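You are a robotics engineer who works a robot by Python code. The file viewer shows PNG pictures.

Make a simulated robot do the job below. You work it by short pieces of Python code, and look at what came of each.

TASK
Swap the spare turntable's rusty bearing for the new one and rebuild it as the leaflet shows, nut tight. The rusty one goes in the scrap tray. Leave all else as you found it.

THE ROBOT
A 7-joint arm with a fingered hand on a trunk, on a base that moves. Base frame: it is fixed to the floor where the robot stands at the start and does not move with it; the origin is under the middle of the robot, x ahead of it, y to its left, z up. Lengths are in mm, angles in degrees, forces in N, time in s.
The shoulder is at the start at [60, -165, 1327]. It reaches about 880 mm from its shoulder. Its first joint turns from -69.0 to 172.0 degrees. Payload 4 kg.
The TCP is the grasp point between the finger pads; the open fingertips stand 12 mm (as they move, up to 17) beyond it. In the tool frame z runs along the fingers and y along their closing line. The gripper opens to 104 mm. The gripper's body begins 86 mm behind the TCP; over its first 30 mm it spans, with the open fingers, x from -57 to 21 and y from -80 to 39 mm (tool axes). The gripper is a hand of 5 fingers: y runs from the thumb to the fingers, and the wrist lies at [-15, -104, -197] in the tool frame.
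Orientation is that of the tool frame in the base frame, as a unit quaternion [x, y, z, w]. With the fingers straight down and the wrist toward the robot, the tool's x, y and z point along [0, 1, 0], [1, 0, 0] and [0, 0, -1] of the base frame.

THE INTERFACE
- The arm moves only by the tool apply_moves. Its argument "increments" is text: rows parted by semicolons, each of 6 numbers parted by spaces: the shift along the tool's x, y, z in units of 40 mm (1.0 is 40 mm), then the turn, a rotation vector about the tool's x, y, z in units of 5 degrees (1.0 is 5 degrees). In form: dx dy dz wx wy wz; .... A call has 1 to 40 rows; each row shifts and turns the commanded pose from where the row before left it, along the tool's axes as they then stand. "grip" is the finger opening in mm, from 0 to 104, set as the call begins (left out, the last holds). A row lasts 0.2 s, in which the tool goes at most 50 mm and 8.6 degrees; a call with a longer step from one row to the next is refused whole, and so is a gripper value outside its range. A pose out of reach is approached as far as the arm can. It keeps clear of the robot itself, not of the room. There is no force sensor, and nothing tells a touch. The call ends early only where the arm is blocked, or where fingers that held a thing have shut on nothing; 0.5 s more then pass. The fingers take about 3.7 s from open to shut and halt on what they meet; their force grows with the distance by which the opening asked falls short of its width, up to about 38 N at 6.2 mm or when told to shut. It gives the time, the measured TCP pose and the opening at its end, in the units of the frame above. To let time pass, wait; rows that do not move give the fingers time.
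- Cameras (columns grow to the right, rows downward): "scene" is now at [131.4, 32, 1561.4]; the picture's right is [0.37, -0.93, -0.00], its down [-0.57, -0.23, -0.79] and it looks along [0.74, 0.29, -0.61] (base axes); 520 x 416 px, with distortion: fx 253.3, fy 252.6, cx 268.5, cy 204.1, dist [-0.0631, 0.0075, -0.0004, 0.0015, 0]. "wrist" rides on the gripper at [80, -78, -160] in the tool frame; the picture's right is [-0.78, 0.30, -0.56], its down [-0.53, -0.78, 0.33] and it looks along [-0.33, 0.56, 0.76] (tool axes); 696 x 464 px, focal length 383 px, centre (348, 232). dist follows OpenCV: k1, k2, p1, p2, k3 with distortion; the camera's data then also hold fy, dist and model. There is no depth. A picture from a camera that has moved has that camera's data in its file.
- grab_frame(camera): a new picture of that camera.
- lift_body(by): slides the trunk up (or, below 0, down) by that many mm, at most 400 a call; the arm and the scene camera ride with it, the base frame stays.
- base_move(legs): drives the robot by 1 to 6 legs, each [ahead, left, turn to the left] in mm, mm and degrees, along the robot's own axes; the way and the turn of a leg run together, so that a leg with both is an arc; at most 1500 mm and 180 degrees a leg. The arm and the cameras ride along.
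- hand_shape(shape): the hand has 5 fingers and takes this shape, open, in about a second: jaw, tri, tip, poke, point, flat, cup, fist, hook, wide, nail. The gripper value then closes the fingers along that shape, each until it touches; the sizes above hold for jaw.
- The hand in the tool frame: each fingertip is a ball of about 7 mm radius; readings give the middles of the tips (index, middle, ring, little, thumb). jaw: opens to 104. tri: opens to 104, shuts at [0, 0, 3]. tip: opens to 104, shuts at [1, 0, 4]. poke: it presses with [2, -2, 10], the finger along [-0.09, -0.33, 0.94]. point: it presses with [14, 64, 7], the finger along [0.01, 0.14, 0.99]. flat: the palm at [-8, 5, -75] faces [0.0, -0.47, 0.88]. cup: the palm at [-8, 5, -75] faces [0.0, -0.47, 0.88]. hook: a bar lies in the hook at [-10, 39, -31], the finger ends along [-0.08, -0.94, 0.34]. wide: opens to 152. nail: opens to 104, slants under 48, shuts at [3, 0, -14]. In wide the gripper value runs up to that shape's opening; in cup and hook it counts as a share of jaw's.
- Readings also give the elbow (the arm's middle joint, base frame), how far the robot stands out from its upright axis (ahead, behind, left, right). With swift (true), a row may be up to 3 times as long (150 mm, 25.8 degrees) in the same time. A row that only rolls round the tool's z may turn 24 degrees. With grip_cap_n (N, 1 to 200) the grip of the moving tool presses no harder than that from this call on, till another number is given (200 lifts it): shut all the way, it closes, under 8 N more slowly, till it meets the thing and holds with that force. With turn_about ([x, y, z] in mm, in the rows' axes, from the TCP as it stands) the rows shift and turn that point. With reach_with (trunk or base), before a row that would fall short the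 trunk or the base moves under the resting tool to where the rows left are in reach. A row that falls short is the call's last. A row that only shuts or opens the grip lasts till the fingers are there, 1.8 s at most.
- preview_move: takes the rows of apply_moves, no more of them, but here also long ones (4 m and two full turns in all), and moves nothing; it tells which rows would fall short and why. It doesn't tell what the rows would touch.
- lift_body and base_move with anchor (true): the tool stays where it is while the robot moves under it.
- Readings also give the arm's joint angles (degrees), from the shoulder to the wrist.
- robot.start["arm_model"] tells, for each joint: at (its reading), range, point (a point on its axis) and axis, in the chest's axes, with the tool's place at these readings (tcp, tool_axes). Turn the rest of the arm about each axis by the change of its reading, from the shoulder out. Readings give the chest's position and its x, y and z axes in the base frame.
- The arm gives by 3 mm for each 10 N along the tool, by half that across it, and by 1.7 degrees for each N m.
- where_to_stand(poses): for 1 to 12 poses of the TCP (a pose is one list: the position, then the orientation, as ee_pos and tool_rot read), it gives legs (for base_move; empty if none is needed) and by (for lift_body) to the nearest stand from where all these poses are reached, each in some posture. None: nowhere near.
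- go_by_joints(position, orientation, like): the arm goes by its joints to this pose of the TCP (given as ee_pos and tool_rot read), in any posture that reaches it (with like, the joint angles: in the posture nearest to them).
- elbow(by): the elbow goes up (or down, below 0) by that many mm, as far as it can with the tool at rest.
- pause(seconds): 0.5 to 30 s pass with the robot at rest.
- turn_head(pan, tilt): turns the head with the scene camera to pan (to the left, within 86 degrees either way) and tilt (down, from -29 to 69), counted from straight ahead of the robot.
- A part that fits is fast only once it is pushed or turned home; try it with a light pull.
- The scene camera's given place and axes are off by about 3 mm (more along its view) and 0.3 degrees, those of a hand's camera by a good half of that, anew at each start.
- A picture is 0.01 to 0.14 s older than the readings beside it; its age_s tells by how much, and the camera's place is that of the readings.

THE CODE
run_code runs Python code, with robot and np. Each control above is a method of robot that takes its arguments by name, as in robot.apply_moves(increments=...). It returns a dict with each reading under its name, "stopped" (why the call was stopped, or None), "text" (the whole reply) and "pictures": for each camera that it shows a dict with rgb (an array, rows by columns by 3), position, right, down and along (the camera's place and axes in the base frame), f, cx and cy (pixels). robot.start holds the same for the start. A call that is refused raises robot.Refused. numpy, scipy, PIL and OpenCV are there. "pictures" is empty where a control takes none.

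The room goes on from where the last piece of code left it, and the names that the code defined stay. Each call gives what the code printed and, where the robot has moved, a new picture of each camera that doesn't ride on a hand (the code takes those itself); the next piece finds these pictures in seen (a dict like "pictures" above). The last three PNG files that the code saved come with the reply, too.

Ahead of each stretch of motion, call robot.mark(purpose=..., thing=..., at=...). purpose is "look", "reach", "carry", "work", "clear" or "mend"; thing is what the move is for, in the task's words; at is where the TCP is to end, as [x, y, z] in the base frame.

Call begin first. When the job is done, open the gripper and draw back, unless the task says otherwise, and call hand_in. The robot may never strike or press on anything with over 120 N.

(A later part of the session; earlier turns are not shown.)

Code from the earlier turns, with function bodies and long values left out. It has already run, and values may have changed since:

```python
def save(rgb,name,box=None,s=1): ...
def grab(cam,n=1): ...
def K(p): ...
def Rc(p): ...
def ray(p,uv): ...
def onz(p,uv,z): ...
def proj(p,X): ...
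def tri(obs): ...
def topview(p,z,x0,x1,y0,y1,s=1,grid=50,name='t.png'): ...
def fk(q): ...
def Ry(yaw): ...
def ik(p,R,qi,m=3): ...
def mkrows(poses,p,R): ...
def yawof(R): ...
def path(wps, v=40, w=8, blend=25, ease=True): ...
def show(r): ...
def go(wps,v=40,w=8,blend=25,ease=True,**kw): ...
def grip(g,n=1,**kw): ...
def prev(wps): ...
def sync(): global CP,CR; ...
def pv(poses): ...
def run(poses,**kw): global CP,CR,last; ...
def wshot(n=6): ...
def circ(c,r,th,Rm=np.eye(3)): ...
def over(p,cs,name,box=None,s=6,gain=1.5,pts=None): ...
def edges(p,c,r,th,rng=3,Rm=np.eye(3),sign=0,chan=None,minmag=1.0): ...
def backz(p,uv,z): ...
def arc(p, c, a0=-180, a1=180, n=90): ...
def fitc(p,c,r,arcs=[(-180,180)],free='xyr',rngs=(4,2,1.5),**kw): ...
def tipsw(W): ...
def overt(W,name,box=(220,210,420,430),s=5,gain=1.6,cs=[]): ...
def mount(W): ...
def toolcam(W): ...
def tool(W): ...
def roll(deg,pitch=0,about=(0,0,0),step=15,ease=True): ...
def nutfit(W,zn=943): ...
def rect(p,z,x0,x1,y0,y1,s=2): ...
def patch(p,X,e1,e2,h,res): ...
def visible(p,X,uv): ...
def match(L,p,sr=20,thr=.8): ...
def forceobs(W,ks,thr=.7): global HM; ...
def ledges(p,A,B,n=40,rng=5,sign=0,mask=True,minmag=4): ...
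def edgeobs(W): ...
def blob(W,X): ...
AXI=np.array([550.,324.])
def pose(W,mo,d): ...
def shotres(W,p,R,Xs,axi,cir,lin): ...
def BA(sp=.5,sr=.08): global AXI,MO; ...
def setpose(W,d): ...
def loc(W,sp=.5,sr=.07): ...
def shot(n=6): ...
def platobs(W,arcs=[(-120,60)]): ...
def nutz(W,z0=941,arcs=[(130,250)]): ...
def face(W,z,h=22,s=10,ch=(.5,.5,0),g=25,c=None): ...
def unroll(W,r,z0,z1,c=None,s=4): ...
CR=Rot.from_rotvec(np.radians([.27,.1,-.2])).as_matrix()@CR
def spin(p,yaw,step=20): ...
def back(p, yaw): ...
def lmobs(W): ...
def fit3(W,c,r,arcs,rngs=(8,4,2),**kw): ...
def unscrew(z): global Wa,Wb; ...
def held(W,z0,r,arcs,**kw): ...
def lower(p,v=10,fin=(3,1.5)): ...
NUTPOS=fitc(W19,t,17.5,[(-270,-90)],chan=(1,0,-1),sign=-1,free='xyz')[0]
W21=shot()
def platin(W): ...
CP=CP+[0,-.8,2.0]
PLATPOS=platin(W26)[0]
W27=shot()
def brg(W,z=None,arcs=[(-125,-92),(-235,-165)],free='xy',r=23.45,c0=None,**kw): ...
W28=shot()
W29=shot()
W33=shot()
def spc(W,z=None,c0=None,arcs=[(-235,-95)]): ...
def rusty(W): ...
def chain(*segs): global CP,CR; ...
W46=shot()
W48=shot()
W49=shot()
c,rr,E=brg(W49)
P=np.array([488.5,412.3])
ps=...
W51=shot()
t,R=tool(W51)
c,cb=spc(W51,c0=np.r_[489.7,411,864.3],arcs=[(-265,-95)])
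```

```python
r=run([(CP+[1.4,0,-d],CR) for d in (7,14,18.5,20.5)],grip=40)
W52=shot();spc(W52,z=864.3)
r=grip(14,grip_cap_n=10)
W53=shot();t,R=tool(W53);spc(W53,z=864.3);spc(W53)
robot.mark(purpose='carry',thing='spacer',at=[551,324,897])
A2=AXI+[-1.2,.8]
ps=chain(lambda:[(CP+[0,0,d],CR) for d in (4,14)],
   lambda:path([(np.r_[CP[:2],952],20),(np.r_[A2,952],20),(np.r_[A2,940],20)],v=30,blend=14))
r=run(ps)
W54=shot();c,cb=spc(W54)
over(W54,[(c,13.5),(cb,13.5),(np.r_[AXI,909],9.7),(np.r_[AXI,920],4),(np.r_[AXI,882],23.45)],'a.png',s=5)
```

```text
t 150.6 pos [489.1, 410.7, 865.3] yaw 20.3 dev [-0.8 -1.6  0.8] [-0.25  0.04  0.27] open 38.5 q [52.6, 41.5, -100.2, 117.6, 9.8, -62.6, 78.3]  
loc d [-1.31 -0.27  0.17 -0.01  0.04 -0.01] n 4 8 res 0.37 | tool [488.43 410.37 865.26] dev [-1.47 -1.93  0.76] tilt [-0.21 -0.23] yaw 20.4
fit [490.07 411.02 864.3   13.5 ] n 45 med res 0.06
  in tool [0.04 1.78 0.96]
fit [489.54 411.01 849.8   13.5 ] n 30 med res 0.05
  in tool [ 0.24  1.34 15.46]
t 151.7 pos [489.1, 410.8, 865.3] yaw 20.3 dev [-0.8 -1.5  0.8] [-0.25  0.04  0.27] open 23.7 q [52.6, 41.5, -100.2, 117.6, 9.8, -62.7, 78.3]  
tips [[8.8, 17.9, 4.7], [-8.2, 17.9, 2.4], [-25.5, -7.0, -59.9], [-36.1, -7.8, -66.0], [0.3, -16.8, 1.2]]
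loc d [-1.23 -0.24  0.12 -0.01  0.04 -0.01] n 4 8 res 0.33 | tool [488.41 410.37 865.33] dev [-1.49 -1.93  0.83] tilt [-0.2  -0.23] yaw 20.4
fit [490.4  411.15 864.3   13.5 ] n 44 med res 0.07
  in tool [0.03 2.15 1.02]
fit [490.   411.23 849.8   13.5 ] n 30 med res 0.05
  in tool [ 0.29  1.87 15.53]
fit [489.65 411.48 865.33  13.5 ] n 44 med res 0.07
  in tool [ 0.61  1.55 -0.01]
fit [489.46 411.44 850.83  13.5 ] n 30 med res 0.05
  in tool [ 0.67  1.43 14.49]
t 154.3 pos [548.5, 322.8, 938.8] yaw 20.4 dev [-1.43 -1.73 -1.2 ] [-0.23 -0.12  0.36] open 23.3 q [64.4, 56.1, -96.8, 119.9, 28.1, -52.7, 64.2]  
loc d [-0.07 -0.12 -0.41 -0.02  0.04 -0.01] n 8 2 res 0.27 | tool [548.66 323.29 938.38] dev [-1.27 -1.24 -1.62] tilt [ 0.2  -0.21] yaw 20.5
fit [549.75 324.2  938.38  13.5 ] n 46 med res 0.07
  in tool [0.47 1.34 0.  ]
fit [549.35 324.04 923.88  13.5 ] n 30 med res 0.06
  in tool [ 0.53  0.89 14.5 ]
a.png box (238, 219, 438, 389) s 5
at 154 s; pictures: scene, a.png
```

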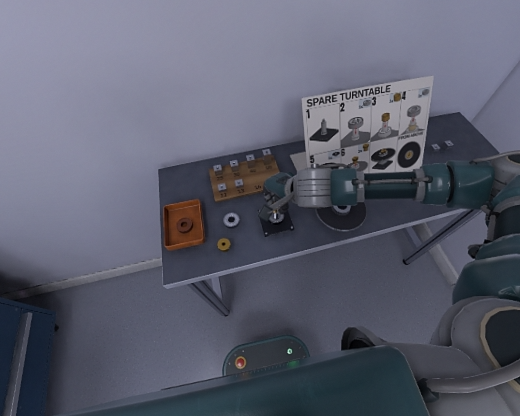

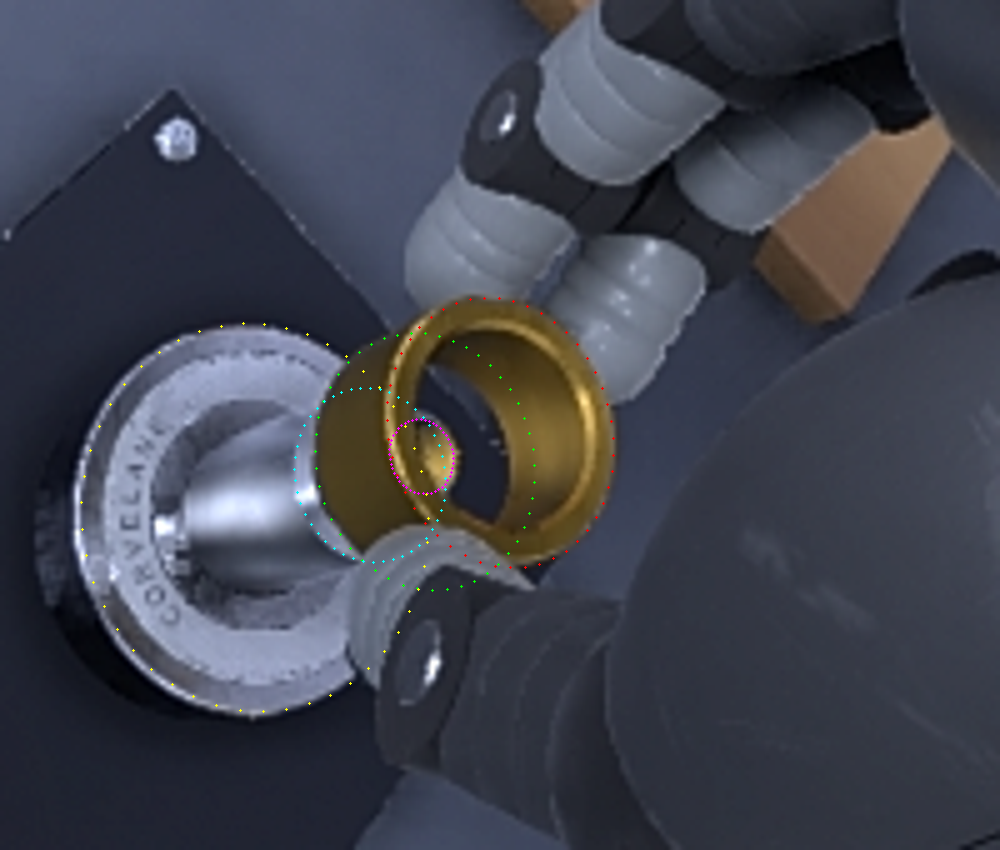

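```python
r=run([(CP+[.8,-.1,-d],CR) for d in (4,9,12,15,19)])
W55=shot();c,cb=spc(W55,arcs=[(-150,-95),(-250,-215)])
over(W55,[(c,13.5),(cb,13.5),(np.r_[AXI,909],9.7),(np.r_[AXI,920],4),(np.r_[AXI,882],23.45)],'a.png',s=4)
```

```text
t 155.6 pos [550.1, 323.9, 922.1] yaw 20.2 dev [-0.63 -0.53  1.1 ] [-0.2  -0.28  0.2 ] open 23.3 q [62.3, 55.1, -96.9, 117.7, 25.7, -51.3, 64.9]  
loc d [-0.42  0.31 -0.27  0.05  0.06 -0.  ] n 8 1 res 0.33 | tool [550.18 323.69 921.1 ] dev [-0.55 -0.73  0.1 ] tilt [ 0.27 -0.26] yaw 20.4
fit [551.33 324.48 921.1   13.5 ] n 29 med res 0.10
  in tool [0.34 1.35 0.  ]
fit [550.97 324.08 906.6   13.5 ] n 30 med res 0.13
  in tool [ 0.17  0.83 14.5 ]
a.png box (238, 219, 438, 389) s 4
at 156 s; pictures: scene, a.png
```

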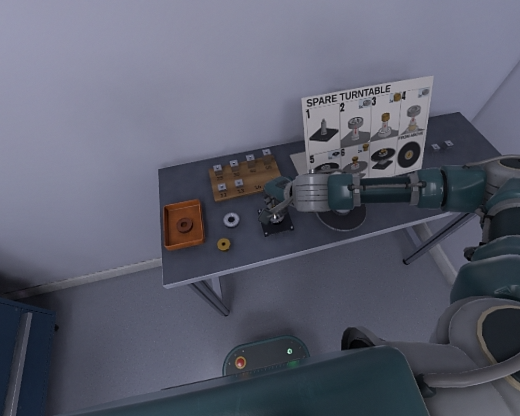

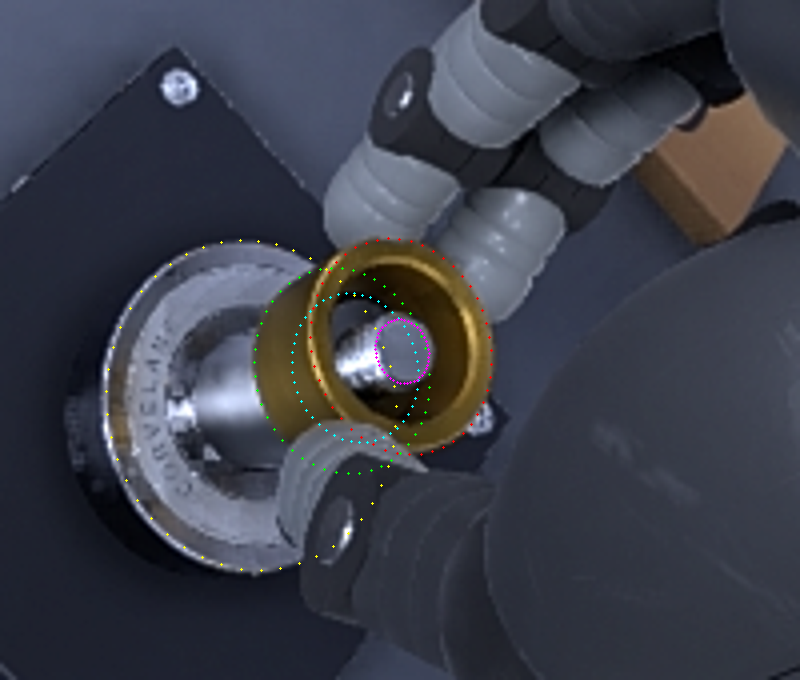

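```python
r=run(lower(np.r_[CP[:2],895.8],v=7,fin=(3,2)))
W56=shot();c,rr,E=fitc(W56,np.r_[AXI,897],13.7,[(-80,20)],chan=(0,1,0),sign=-1,free='z');fitc(W33,np.r_[AXI,897],13.7,[(-80,20)],chan=(0,1,0),sign=-1,free='z')
over(W56,[(np.r_[AXI,897],13.5),(np.r_[AXI,882],13.5),(np.r_[AXI,909],9.7),(np.r_[AXI,920],4),(np.r_[AXI,882],23.45)],'a.png',s=4)
```

```text
t 156.8 pos [551.4, 324.2, 896.2] yaw 20.4 dev [ 0.67 -0.23  0.4 ] [-0.2  -0.28  0.36] open 23.3 q [59.2, 53.9, -96.9, 114.8, 22.4, -49.2, 66.0]  
loc d [-0.51  0.19 -0.98  0.    0.11  0.03] n 7 1 res 0.29 | tool [549.8  323.24 896.74] dev [-0.93 -1.19  0.94] tilt [ 0.21 -0.22] yaw 20.4
fit [551.13 323.73 896.71  13.7 ] n 27 med res 0.11
fit [551.13 323.73 896.4   13.7 ] n 33 med res 0.27
a.png box (239, 219, 439, 389) s 4
at 157 s; pictures: scene, a.png
```

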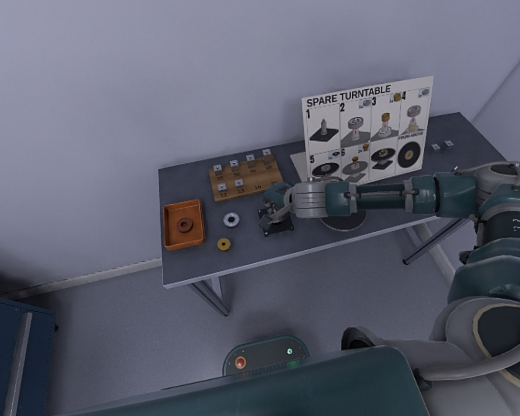

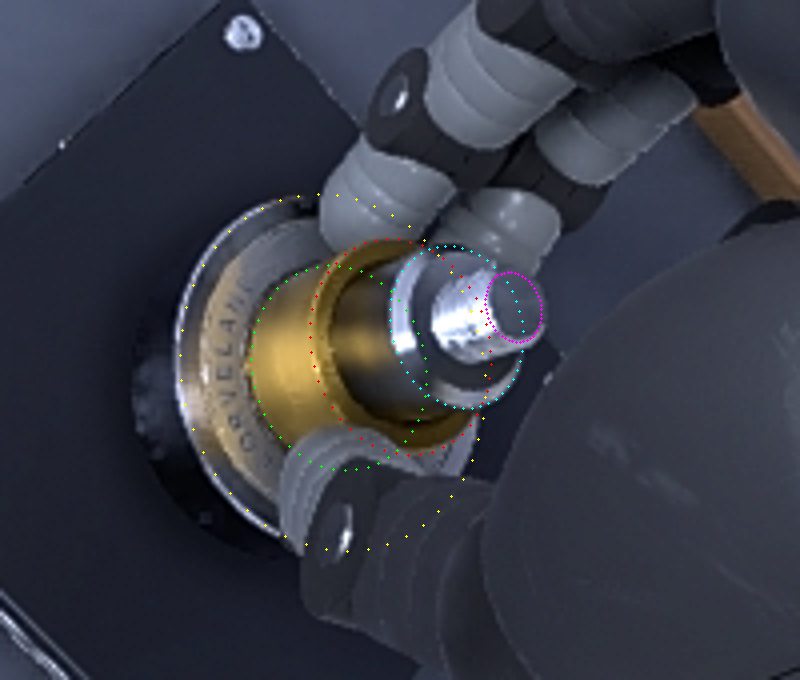

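```python
robot.mark(purpose='clear',thing='spacer',at=[551,324,945])
r=grip(38)
W57=shot();c,rr,E=fitc(W57,np.r_[575,454,863.5],23.45,[(-270,-90)],sign=-1,rngs=(6,3,2))
robot.mark(purpose='reach',thing='upper (good) bearing',at=[574,454,864])
P=c[:2]+[0,1.]
ps=chain(lambda:[(CP+[0,0,d],CR) for d in (8,)],lambda:path([(np.r_[CP[:2],950],20),(np.r_[P,945],20),(np.r_[P,893],20)],v=30,blend=15,ease=False),lambda:[(CP-[0,0,8],CR)])
r=run(ps,grip=62)
W58=shot();t,R=tool(W58);c,rr,E=brg(W58,None,[(-265,-95)],c0=c,rngs=(6,4,2),sign=-1,free='xyr');print(c-t)
over(W58,[(c,rr),(c-[0,0,14],23.5)],'a.png',s=4)
```

```text
t 158.3 pos [551.5, 324.2, 895.7] yaw 20.4 dev [ 0.77 -0.23 -0.1 ] [-0.2  -0.28  0.36] open 35.5 q [59.2, 53.9, -96.9, 114.7, 22.4, -49.2, 66.0]  
tips [[10.0, 26.1, 4.7], [-8.3, 25.9, 3.1], [-24.6, -6.6, -56.8], [-36.2, -8.1, -62.7], [0.0, -27.7, 3.2]]
loc d [-0.54  0.16 -0.88  0.    0.11  0.02] n 7 1 res 0.31 | tool [549.92 323.29 896.32] dev [-0.8  -1.14  0.52] tilt [ 0.2  -0.23] yaw 20.4
fit [575.41 453.68 863.5   23.21] n 60 med res 0.06
t 160.7 pos [574.4, 453.2, 885.7] yaw 20.5 dev [-1.01 -1.48  0.7 ] [-0.36 -0.31  0.46] open 61.8 q [59.4, 31.8, -96.6, 104.4, 21.6, -59.8, 71.9]  
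loc d [-0.16 -0.64 -0.16 -0.03  0.02 -0.06] n 1 0 res 0.36 | tool [573.26 453.73 885.59] dev [-2.15 -0.94  0.59] tilt [ 0.22 -0.35] yaw 20.4
fit [576.73 451.45 863.5   20.92] n 48 med res 0.23
  in tool [-3.19  2.43 22.12]
[  3.48  -2.28 -22.09]
a.png box (222, 228, 422, 398) s 4
at 161 s; pictures: scene, a.png
```

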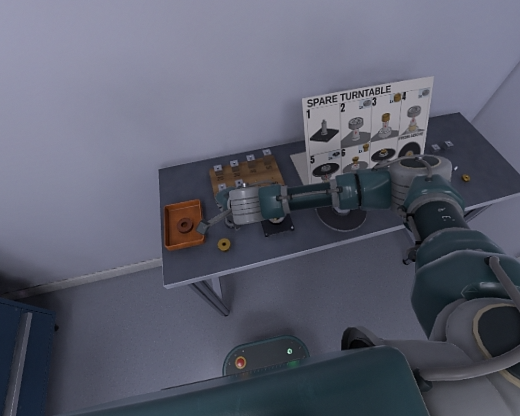

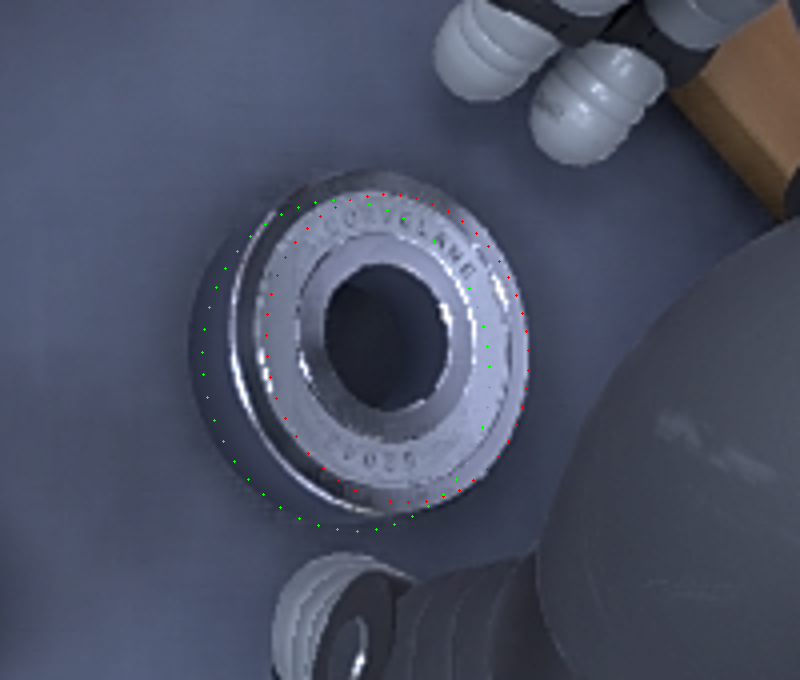

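```python
def bore(W,c0=None,rngs=(4,2,1.5),free='xyr'): return brg(W,None,[(-180,180)],r=10.2,c0=c0,sign=1,free=free,rngs=rngs)
t,R=tool(W58);c,rr,E=bore(W58,np.r_[575,453.7,863.5]);d=c-t;print(d)
assert abs(rr-10.1)<.5 and np.linalg.norm(d[:2])<4
r=run([(CP+[d[0]-.8,d[1]-.2,-z],CR) for z in (8,16,20.5,22.5)])
r=grip(34,grip_cap_n=16)
W59=shot();bore(W59)
robot.mark(purpose='carry',thing='upper (good) bearing',at=[551,324,911])
A2=AXI+[0,.8]
ps=chain(lambda:[(CP+[0,0,d],CR) for d in (4,14)],
   lambda:path([(np.r_[CP[:2],952],20),(np.r_[A2,952],20),(np.r_[A2,940],20)],v=30,blend=14))
r=run(ps)
W60=shot();c,rr,E=brg(W60);c2,r2,E=bore(W60)
print('refs');bore(W29);bore(W46)
over(W60,[(c,rr),(c-[0,0,13.5],23.5),(c2,r2),(np.r_[AXI,897],13.5),(np.r_[AXI,882],23.45)],'a.png',s=5)
```

```text
fit [575.55 453.95 863.5    9.86] n 120 med res 0.07
  in tool [-0.44  2.19 22.1 ]
[  2.29   0.22 -22.09]
t 161.9 pos [576.7, 454.2, 862.9] yaw 20.4 dev [-0.2  -0.49  0.4 ] [-0.38 -0.15  0.36] open 61.8 q [58.4, 30.7, -98.0, 101.0, 20.0, -57.0, 72.9]  
t 163.2 pos [577.0, 454.4, 862.6] yaw 20.3 dev [ 0.1  -0.29  0.1 ] [-0.36 -0.31  0.27] open 40.6 q [58.3, 30.7, -98.0, 101.0, 19.9, -57.1, 72.9]  
tips [[8.8, 27.5, 4.5], [-9.3, 27.8, 2.3], [-25.0, -6.7, -62.2], [-35.6, -7.6, -66.6], [-0.2, -27.8, 3.9]]
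loc d [0. 0. 0. 0. 0. 0.] n 0 0 res 0.00 | tool [577.9  453.19 863.59] dev [ 1.   -1.5   1.09] tilt [ 0.39 -0.29] yaw 20.4
fit [578.82 453.72 863.59   9.89] n 114 med res 0.06
  in tool [0.17 1.04 0.  ]
t 165.9 pos [549.8, 322.1, 939.8] yaw 20.4 dev [-1.33 -2.43 -0.2 ] [-0.38 -0.15  0.36] open 40.0 q [64.6, 56.2, -96.8, 120.2, 28.1, -52.9, 64.3]  
loc d [ 0.48  0.63 -0.22  0.05 -0.04  0.05] n 8 3 res 0.30 | tool [548.58 324.03 940.68] dev [-2.55 -0.5   0.68] tilt [ 0.25 -0.22] yaw 20.5
fit [549.24 324.29 940.68  23.45] n 31 med res 0.14
  in tool [0.02 0.71 0.  ]
fit [549.29 324.46 940.68   9.88] n 107 med res 0.07
  in tool [0.16 0.82 0.  ]
refs
fit [551.5  323.04 947.72   9.9 ] n 111 med res 0.10
  in tool [ 0.17  0.54 -0.  ]
fit [554.18 323.04 940.34   9.92] n 118 med res 0.12
  in tool [ 0.82  1.42 -0.01]
a.png box (238, 221, 438, 391) s 5
at 166 s; pictures: scene, a.png
```

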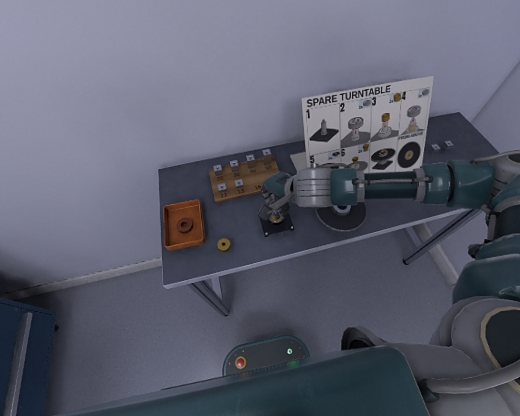

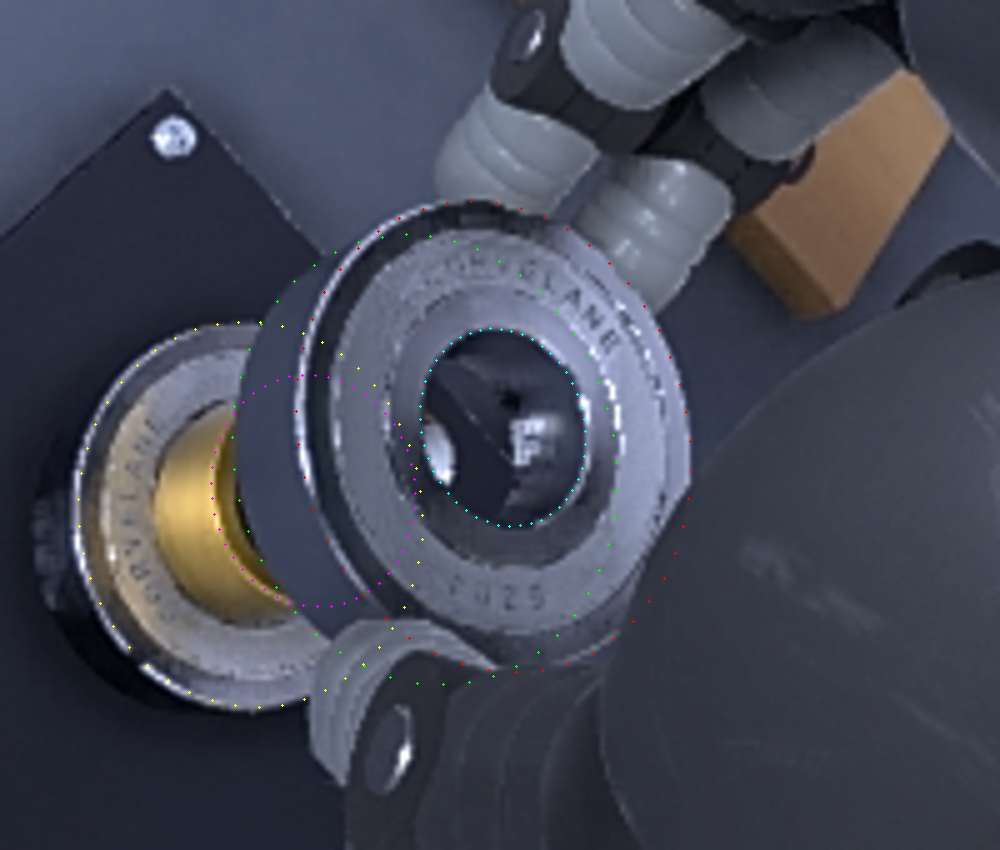

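```python
r=run([(CP+[1.5,-.6,-d],CR) for d in (4,10,14.3)])
W61=shot();c,rr,E=brg(W61);d=np.array([551.3,323.7])-c[:2];print(d)
assert np.linalg.norm(d)<2
r=run([(CP+[.7*d[0],.7*d[1],-z],CR) for z in (1,3.5,6.5,10)])
W62=shot();c,rr,E=brg(W62)
over(W62,[(c,rr),(np.r_[AXI,909],9.7),(np.r_[AXI,920],4),(np.r_[AXI,882],23.45)],'a.png',s=4)
```

```text
t 167.0 pos [551.8, 322.6, 925.9] yaw 20.4 dev [-0.83 -1.33  0.2 ] [-0.38 -0.15  0.36] open 40.0 q [63.0, 55.4, -96.9, 118.2, 26.4, -51.5, 64.7]  
loc d [-0.71  0.77  0.12  0.08  0.03  0.05] n 7 2 res 0.35 | tool [550.81 322.74 926.32] dev [-1.81 -1.19  0.62] tilt [ 0.2  -0.22] yaw 20.5
fit [551.44 323.01 926.32  23.45] n 32 med res 0.15
  in tool [0.03 0.68 0.  ]
[-0.14  0.69]
t 168.1 pos [551.7, 322.5, 917.4] yaw 20.4 dev [-0.83 -1.91  1.7 ] [-0.38 -0.15  0.36] open 40.1 q [61.8, 54.9, -97.0, 117.0, 25.2, -50.7, 65.0]  
loc d [-0.49  0.19  0.44  0.05  0.   -0.01] n 8 1 res 0.37 | tool [550.9  323.24 916.55] dev [-1.63 -1.17  0.85] tilt [ 0.26 -0.22] yaw 20.4
fit [551.26 323.42 916.55  23.45] n 29 med res 0.06
  in tool [0.04 0.4  0.  ]
a.png box (238, 221, 438, 391) s 4
at 168 s; pictures: scene, a.png
```

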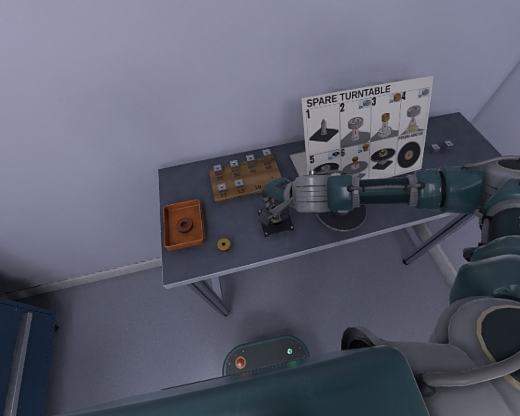

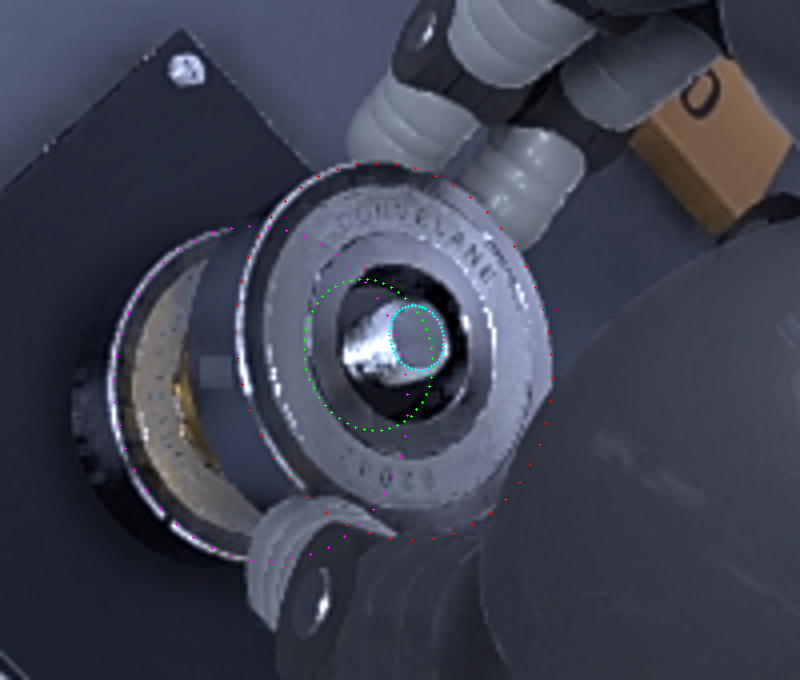

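```python
r=run([(np.r_[CP[:2],z],CR) for z in (912,909.5,908.0)])
W63=shot();c,rr,E=brg(W63,c0=np.r_[AXI,911],free='z')
assert c[2]<912.5
robot.mark(purpose='clear',thing='upper (good) bearing',at=[551,324,950])
r=grip(60)
W64=shot()
for W in (W27,W64): fitc(W,np.r_[AXI,911],23.45,[(-125,-92),(-225,-165)],free='z');fitc(W,np.r_[AXI,911],23.45,[(-80,10)],sign=-1,free='z')
save(np.clip(np.hstack([W28['rgb'][220:380,250:410],W64['rgb'][220:380,250:410]])*1.4,0,255),'a.png',s=4)
```

```text
t 168.9 pos [552.3, 323.6, 910.2] yaw 20.4 dev [-0.23 -0.81  2.2 ] [-0.36 -0.31  0.36] open 39.7 q [60.9, 54.4, -96.9, 115.9, 24.3, -50.0, 65.3]  
loc d [ 0.5  -0.08  0.13  0.03 -0.04 -0.03] n 7 1 res 0.44 | tool [550.99 324.02 910.64] dev [-1.53 -0.39  2.64] tilt [ 0.33 -0.31] yaw 20.3
fit [551.13 323.73 911.07  23.45] n 28 med res 0.22
  in tool [-0.33  0.02 -0.43]
t 170.4 pos [553.4, 324.4, 906.8] yaw 20.4 dev [ 0.87 -0.01 -1.2 ] [-0.38 -0.15  0.36] open 60.0 q [60.7, 54.2, -96.9, 115.7, 24.0, -50.1, 65.4]  
tips [[9.3, 36.7, 3.9], [-9.0, 37.2, 3.5], [-24.9, -6.8, -57.1], [-37.2, -7.6, -62.9], [1.9, -37.5, 3.1]]
loc d [ 0.04  0.39 -0.17  0.05  0.02  0.  ] n 7 1 res 0.38 | tool [551.81 324.19 907.68] dev [-0.72 -0.23 -0.32] tilt [ 0.28 -0.22] yaw 20.5
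fit [551.13 323.73 910.8   23.45] n 31 med res 0.08
fit [551.13 323.73 909.97  23.45] n 30 med res 0.11
fit [551.13 323.73 908.34  23.45] n 22 med res 0.21
fit [551.13 323.73 911.11  23.45] n 30 med res 0.08
at 170 s; pictures: scene, a.png
```

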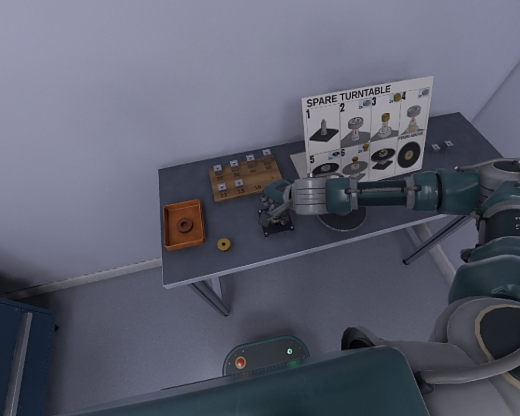

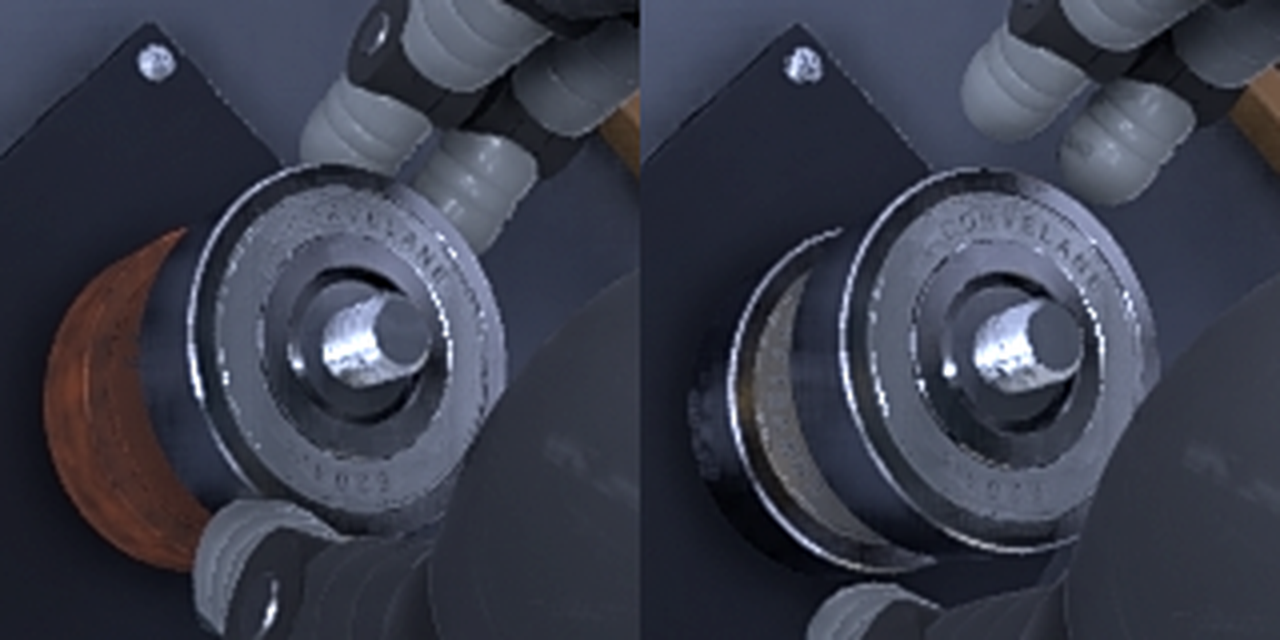

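```python
robot.mark(purpose='reach',thing='platter',at=[529,134,909])
P=np.array([528.5,135.3])
ps=chain(lambda:[(CP+[0,0,d],CR) for d in (8,)],lambda:path([(np.r_[CP[:2],952],20),(np.r_[P,952],20),(np.r_[P,932],20)],v=32,blend=15,ease=False),lambda:[(CP-[0,0,6],CR)])
r=run(ps,grip=66)
W65=shot();t,R=tool(W65);c1,Rm,E=fit3(W65,PLATPOS,73,[(-125,55)],sign=1,rngs=(6,3,2));c,rr,E=fitc(W65,c1+[0,0,13.5],25.1,[(-180,180)],sign=-1);print(c-t,c1-t)
over(W65,[(c,rr)],'a.png',s=4)
```

```text
t 172.8 pos [527.3, 133.0, 926.1] yaw 20.4 dev [-1.2 -2.3  0.1] [-0.38 -0.15  0.36] open 65.0 q [64.3, 81.2, -99.8, 112.8, 46.5, -25.8, 35.1]  
loc d [ 0.93  0.29 -0.34  0.03 -0.06  0.01] n 7 7 res 1.05 | tool [526.95 133.54 926.06] dev [-1.55 -1.76  0.06] tilt [ 0.31 -0.22] yaw 20.4
fit3 [529.28 134.43 895.28   0.34  -0.61] 59 res 0.05
fit [528.88 134.57 908.78  25.06] n 120 med res 0.06
[  1.93   1.03 -17.28] [  2.33   0.89 -30.78]
a.png box (221, 224, 421, 394) s 4
at 173 s; pictures: scene, a.png
```

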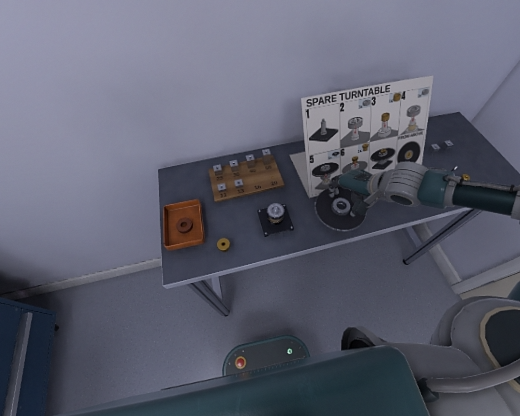

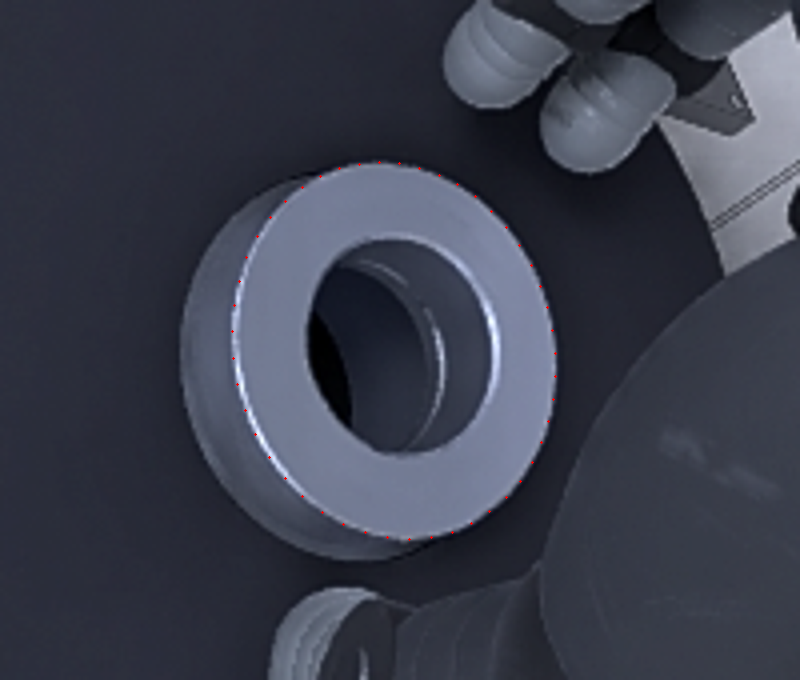

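```python
r=run([(CP+[1.5,.8,-z],CR) for z in (7,14,17.2)])
r=grip(37,grip_cap_n=28)
W66=shot();platin(W66)
robot.mark(purpose='carry',thing='platter',at=[551,324,931])
r=run([(CP+[0,0,d],CR) for d in (2,6,12)]);print(r['fingertips'])
W67=shot();platin(W67)
overt(W67,'a.png',box=(240,200,440,400),s=4)
```

```text
t 173.7 pos [531.1, 133.6, 910.1] yaw 20.4 dev [ 1.1 -2.5  1.3] [-0.38 -0.15  0.36] open 65.0 q [62.2, 79.4, -99.8, 110.5, 43.5, -24.2, 37.6]  
t 175.0 pos [531.2, 133.6, 910.2] yaw 20.3 dev [ 1.2 -2.5  1.4] [-0.38 -0.15  0.27] open 38.5 q [62.2, 79.4, -99.7, 110.5, 43.5, -24.3, 37.7]  
tips [[9.2, 28.4, 3.7], [-9.1, 27.2, 2.9], [-25.2, -7.4, -62.5], [-36.2, -6.4, -66.8], [0.6, -30.4, 3.6]]
loc d [-0.65  1.48  0.5   0.12 -0.03  0.12] n 6 5 res 1.13 | tool [529.86 133.07 909.87] dev [-0.14 -3.03  1.07] tilt [ 0.27 -0.17] yaw 20.5
fit3 [529.59 134.07 895.34   0.31  -0.58] 55 res 0.05
platter in tool [ 1.1   0.05 14.53]
t 176.1 pos [532.1, 134.3, 923.8] yaw 20.4 dev [ 2.1 -1.8  3. ] [-0.36 -0.31  0.36] open 38.3 q [63.7, 80.4, -99.3, 112.1, 46.1, -25.9, 35.6]  
[[10.5, 28.2, 3.8], [-9.1, 27.2, 2.9], [-24.9, -4.4, -64.6], [-36.9, -4.7, -70.8], [-0.2, -28.7, 2.8]]
loc d [-0.7   0.67 -0.03  0.08  0.02  0.04] n 7 5 res 1.12 | tool [530.91 134.57 923.28] dev [ 0.91 -1.53  2.48] tilt [ 0.22 -0.19] yaw 20.5
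fit3 [530.95 136.19 907.71   0.6   -0.22] 55 res 0.05
platter in tool [ 1.57  0.57 15.57]
at 176 s; pictures: scene, a.png
```

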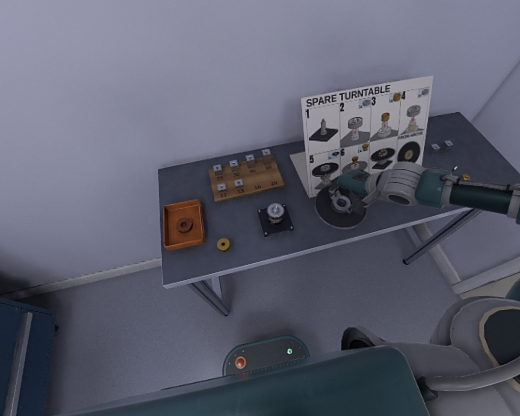

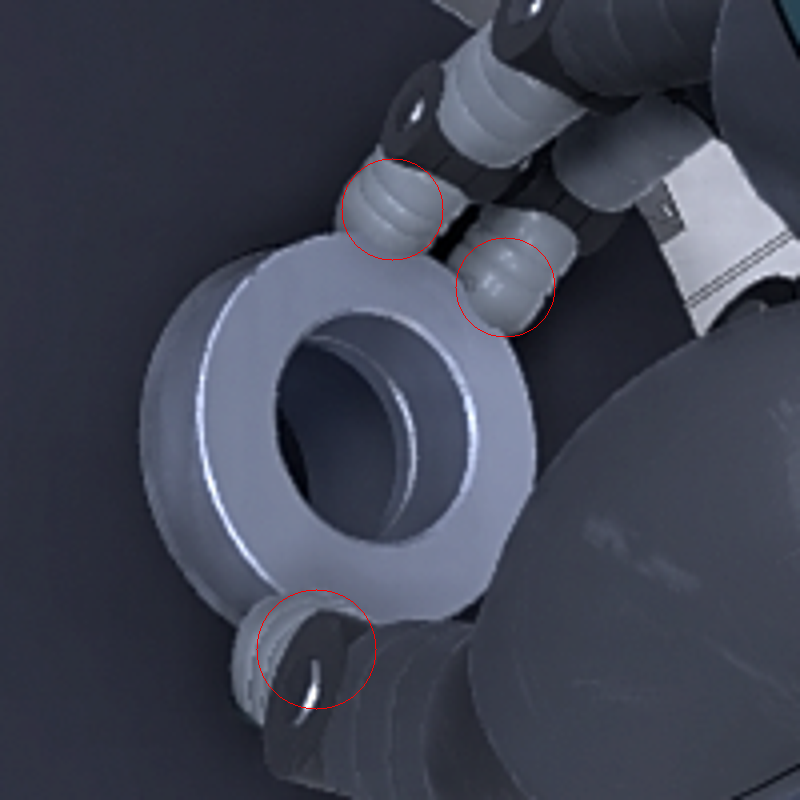

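```python
A2=AXI+[0.3,-.2]
r=go([(np.r_[CP[:2],1000],20),(np.r_[A2,1000],20),(np.r_[A2,986],20)],v=24,blend=16)
W68=shot();c,Rm=platin(W68);save(W68['rgb'],'w.png',s=1.5)
```

```text
t 179.2 pos [549.3, 322.5, 985.5] yaw 20.4 dev [-2.13 -1.03 -0.5 ] [-0.36 -0.31  0.36] open 39.7 q [71.5, 58.1, -97.2, 124.5, 34.7, -56.1, 62.8]  
loc d [ 0.58 -0.14  0.31 -0.   -0.08 -0.02] n 8 3 res 0.15 | tool [548.4  323.01 984.52] dev [-3.03 -0.51 -1.48] tilt [ 0.3  -0.26] yaw 20.3
fit3 [547.38 324.19 968.63   0.1   -0.24] 55 res 0.04
platter in tool [ 1.55 -0.6  15.88]
at 179 s; pictures: scene, w.png
```

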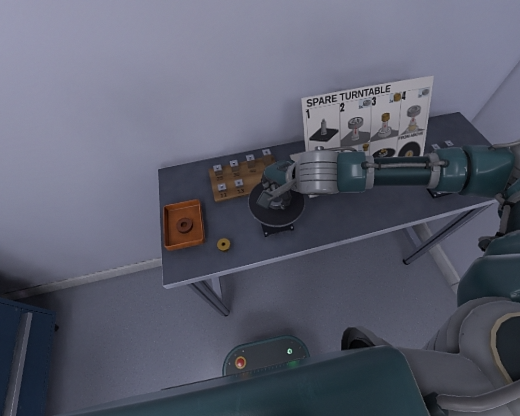

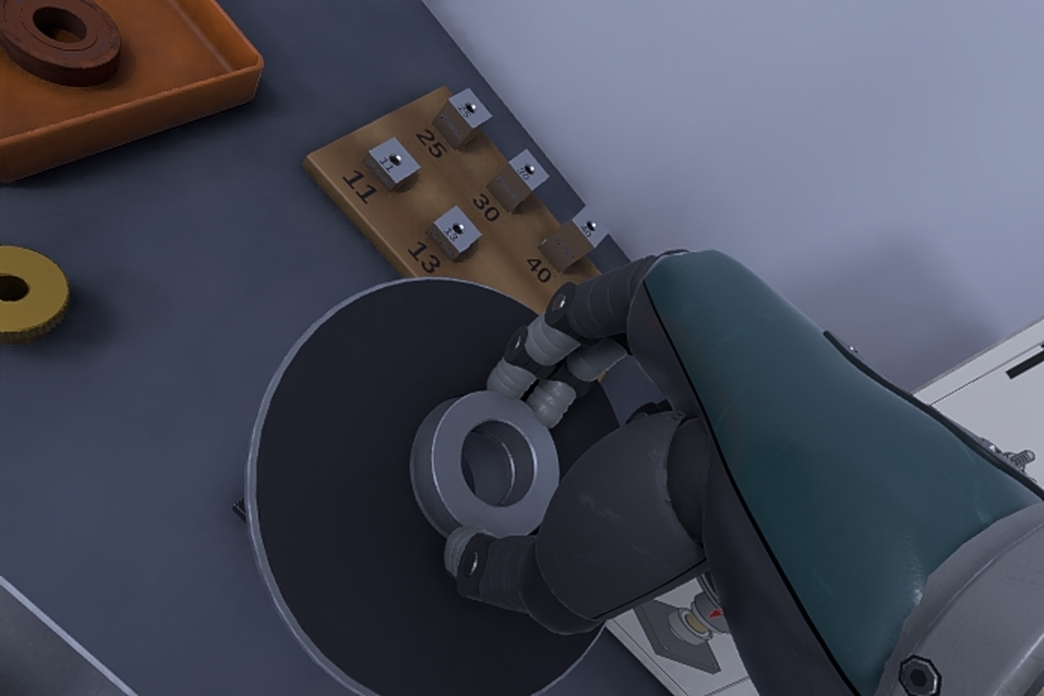

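```python
r=run([(CP+[3.0,-.5,-d],CR) for d in (3,7,9)])
W69=shot();c,Rm=platin(W69)
```

```text
t 180.3 pos [553.9, 323.0, 976.1] yaw 20.5 dev [-0.53 -0.03 -0.9 ] [-0.29 -0.22  0.52] open 39.3 q [70.6, 57.7, -97.3, 123.2, 33.9, -55.0, 62.7]  
loc d [-0.16 -0.44 -0.26 -0.04  0.04 -0.04] n 8 2 res 0.20 | tool [552.14 322.3  976.65] dev [-2.29 -0.73 -0.35] tilt [ 0.3  -0.25] yaw 20.4
fit3 [551.05 323.82 960.53   1.12  -0.11] 55 res 0.05
platter in tool [ 1.9  -0.55 16.1 ]
at 180 s; pictures: scene
```

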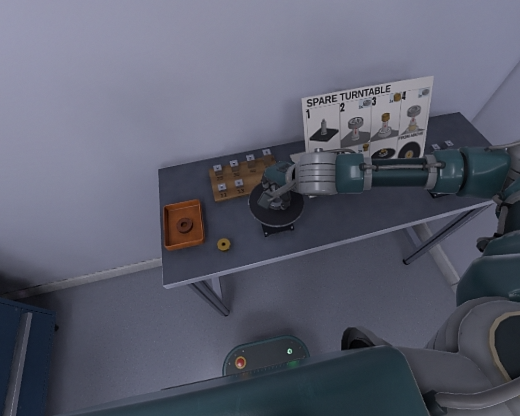

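```python
r=run([(CP+[.4,-.4,-d],CR) for d in (1.5,4,7,10)])
W70=shot();c,Rm=platin(W70)
```

```text
t 181.5 pos [555.8, 320.9, 967.8] yaw 20.5 dev [ 0.97 -1.73  0.8 ] [-0.29 -0.22  0.52] open 39.7 q [69.4, 57.4, -97.5, 121.9, 32.9, -53.9, 62.7]  
loc d [ 0.07  0.5   0.67  0.07 -0.06  0.02] n 8 2 res 0.25 | tool [553.69 321.05 967.  ] dev [-1.13 -1.58 -0.  ] tilt [ 0.28 -0.22] yaw 20.4
fit3 [552.58 322.58 951.27   1.2    0.31] 55 res 0.05
platter in tool [ 1.9  -0.56 15.71]
at 182 s; pictures: scene
```

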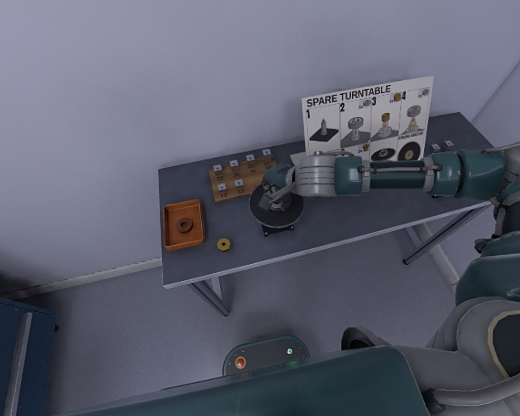

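```python
r=run([(CP+[-.5,.5,-d],CR) for d in (3,9,15,19)])
W71=shot();c,Rm=platin(W71);d=np.array([551.4,323.6])-c[:2];print(d)
assert c[2]<934.5 and np.linalg.norm(d)<2
r=run([(CP+[.4*d[0],.4*d[1],-z],CR) for z in (2,5,8,10)])
W72=shot();c,Rm=platin(W72)
```

```text
t 182.6 pos [552.9, 321.3, 949.0] yaw 20.5 dev [-1.43 -1.83  1.  ] [-0.29 -0.22  0.52] open 39.7 q [67.0, 56.4, -97.7, 120.3, 30.0, -52.8, 63.8]  
loc d [ 0.06  0.77 -0.46  0.07  0.02  0.05] n 8 2 res 0.32 | tool [553.19 321.91 949.58] dev [-1.14 -1.22  1.58] tilt [ 0.2  -0.27] yaw 20.5
fit3 [552.22 323.2  933.52   0.26  -0.15] 55 res 0.04
platter in tool [ 1.64 -0.49 16.06]
[-0.82  0.4 ]
t 183.9 pos [553.0, 320.9, 938.7] yaw 20.5 dev [-1.   -2.39  0.7 ] [-0.29 -0.22  0.52] open 39.7 q [65.6, 56.0, -97.8, 119.4, 28.4, -52.1, 64.4]  
loc d [ 0.41 -0.17  0.02 -0.   -0.03 -0.03] n 8 2 res 0.26 | tool [552.48 322.19 938.97] dev [-1.52 -1.1   0.97] tilt [ 0.34 -0.24] yaw 20.4
fit3 [551.52 323.5  922.99   0.29  -0.21] 55 res 0.04
platter in tool [ 1.66 -0.5  15.97]
at 184 s; pictures: scene
```

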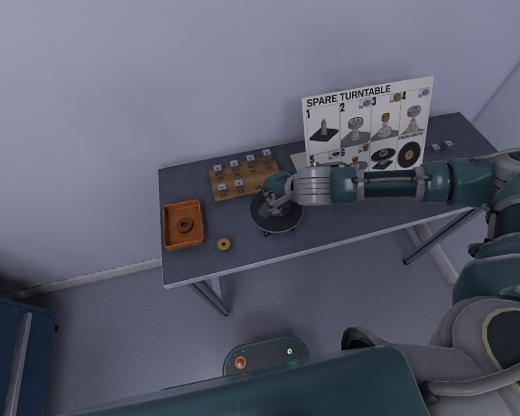

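```python
r=run([(CP+[0,0,-z],CR) for z in (3,6,8,9.5)])
W73=shot();c,Rm=platin(W73)
assert c[2]<917.5
robot.mark(purpose='clear',thing='platter',at=[551,324,960])
r=grip(62)
W74=shot();c,Rm=platin(W74)
save(np.clip(np.hstack([W21['rgb'][220:380,250:410],W74['rgb'][220:380,250:410]])*1.4,0,255),'a.png',s=4)
```

```text
t 185.0 pos [553.4, 322.9, 931.9] yaw 20.4 dev [-0.6  -0.39  3.4 ] [-0.2  -0.28  0.36] open 39.8 q [64.5, 55.6, -97.8, 118.4, 27.2, -51.3, 64.7]  
loc d [ 0.14  0.58  0.31  0.07 -0.04 -0.  ] n 8 1 res 0.40 | tool [552.65 322.38 931.48] dev [-1.35 -0.91  2.98] tilt [ 0.45 -0.14] yaw 20.6
fit3 [551.57 323.77 916.28   0.49  -0.31] 55 res 0.04
platter in tool [ 1.75 -0.62 15.19]
t 186.5 pos [553.5, 321.9, 930.1] yaw 20.4 dev [-0.5  -1.39  1.6 ] [-0.2  -0.28  0.36] open 64.4 q [64.4, 55.6, -97.8, 118.2, 27.1, -51.2, 64.8]  
tips [[7.8, 40.7, 3.4], [-8.5, 37.6, 3.1], [-25.1, -7.3, -56.9], [-37.3, -8.0, -63.6], [-0.8, -42.4, 3.6]]
loc d [-0.31  0.43  0.44  0.05 -0.03  0.04] n 8 1 res 0.38 | tool [552.77 322.09 930.07] dev [-1.23 -1.2   1.57] tilt [ 0.38 -0.23] yaw 20.4
fit3 [551.61 324.24 916.29   0.47  -0.3 ] 55 res 0.04
platter in tool [ 2.5  -0.41 13.76]
at 187 s; pictures: scene, a.png
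```

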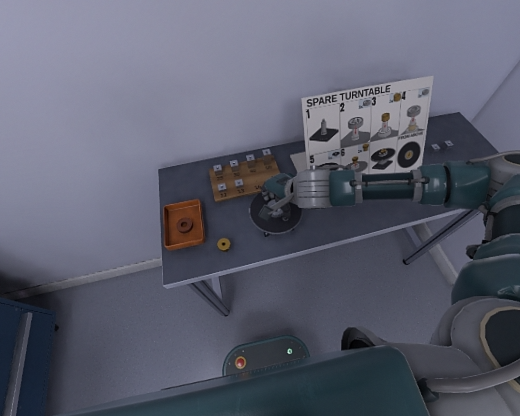

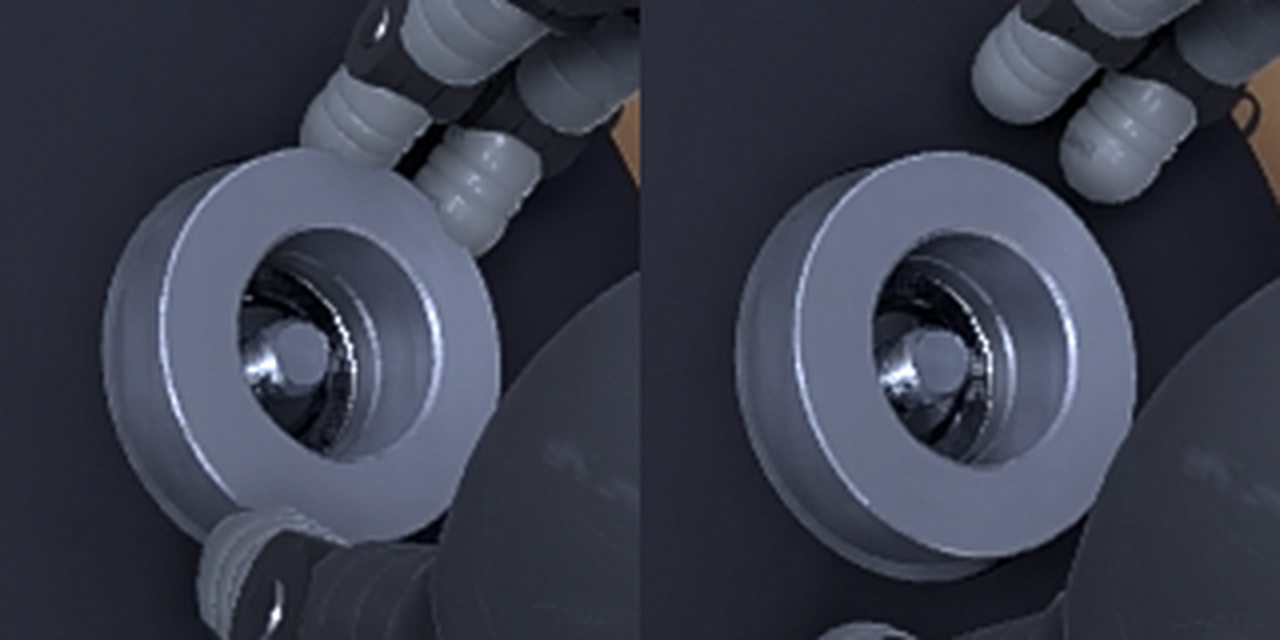

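```python
robot.mark(purpose='reach',thing='nut',at=[494,483,880])
P=np.array([495.,484.3])
ps=chain(lambda:[(CP+[0,0,d],CR) for d in (8,)],lambda:path([(np.r_[CP[:2],962],22),(np.r_[P,958],55),(np.r_[P,905],60)],v=32,blend=14,ease=False),lambda:[(CP-[0,0,7],CR)])
r=run(ps)
W75=shot();t,R=tool(W75)
def nutc(W,c0=None,arcs=[(-120,-90),(-230,-130)],free='xy'):
    c,rr,E=brg(W,None,arcs,r=17.5,c0=c0,chan=(1,0,-1),sign=-1,free=free,rngs=(6,3,2))
    cb,rb,E=brg(W,None,[(-60,30)],r=12,c0=c-[0,0,29.8],chan=(1,0,-1),sign=-1);return c,cb
c,cb=nutc(W75,NUTPOS,[(-270,-90)],'xyr');print(c-t)
over(W75,[(c,17.5),(cb,12)],'a.png',s=4)
```

```text
t 187.7 pos [537.2, 364.1, 957.9] yaw 30.7 dev [  42.2 -120.2   59.9] [ -0.14  -0.08 -29.33] open 58.6 q [69.5, 52.8, -99.5, 122.1, 33.4, -51.3, 57.4] STOP: stopped in row 4: the held thing left the tool; the commanded pose is now the measured one
time_s: 187.7
ee_pos: [537.2, 364.1, 957.9]
tool_rot: [0.495, 0.869, -0.001, 0.001]
opening: 58.6
shape: tri
fingertips: [[7.6, 35.8, 3.9], [-8.9, 37.6, 3.9], [-25.1, -7.3, -56.9], [-35.9, -7.7, -62.8], [-0.1, -38.5, 3.5]]
joint angles: [69.5, 52.8, -99.5, 122.1, 33.4, -51.3, 57.4]
elbow: [347.2, 11.5, 1245.5]
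joints allow a turn about the tool's z of: [120.0, -30.0]
trunk travel left (down, up): [-821.0, 89.0]
robot x, y, heading: [85.9, 438.8, -0.1]
stands out: [523.0, 240.0, 240.0, 495.0]
chest position: [84.9, 433.4, 1326.2]
chest axes: [[1.0, -0.0033, -0.0022], [0.0033, 1.0, 0.0027], [0.0022, -0.0027, 1.0]]
head pan, tilt: [-11.9, 57.9]
stopped in row 4: the held thing left the tool; the commanded pose is now the measured one
Traceback (most recent call last):
  File "code74", line 5, in <module>
    r=run(ps)
  File "code10", line 14, in run
    print(r['text']); sync(); raise RuntimeError('stopped')
                              ^^^^^^^^^^^^^^^^^^^^^^^^^^^^^
RuntimeError: stopped
at 188 s; pictures: scene
```

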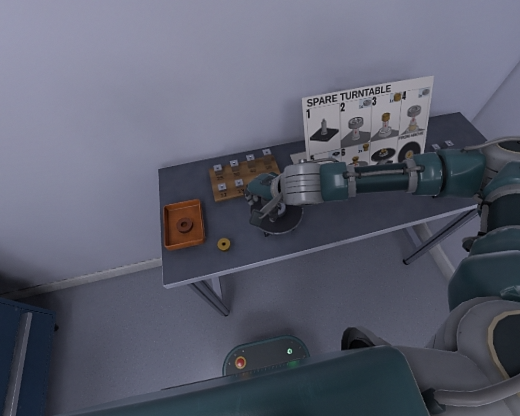

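```python
W75=shot();c,Rm,E=fit3(W75,np.r_[AXI,916.3],73,[(-125,25)],sign=1,rngs=(6,3,2))
over(W75,[(np.r_[AXI,917],73),(np.r_[AXI,929.8],25.1)],'w.png',box=(0,0,696,464),s=2,gain=1.2)
t,R=tool(W75);print(t,CP)
```

```text
loc d [ 0.3   0.76  0.81  0.09 -0.1   0.04] n 4 6 res 0.21 | tool [536.04 364.22 958.28] dev [-1.16  0.12  0.38] tilt [ 0.05 -0.23] yaw 30.8
fit3 [551.56 323.28 916.04   0.11  -0.65] 48 res 0.07
w.png box (0, 0, 696, 464) s 2
[536.04 364.22 958.28] [537.2 364.1 957.9]
at 188 s; pictures: w.png
```

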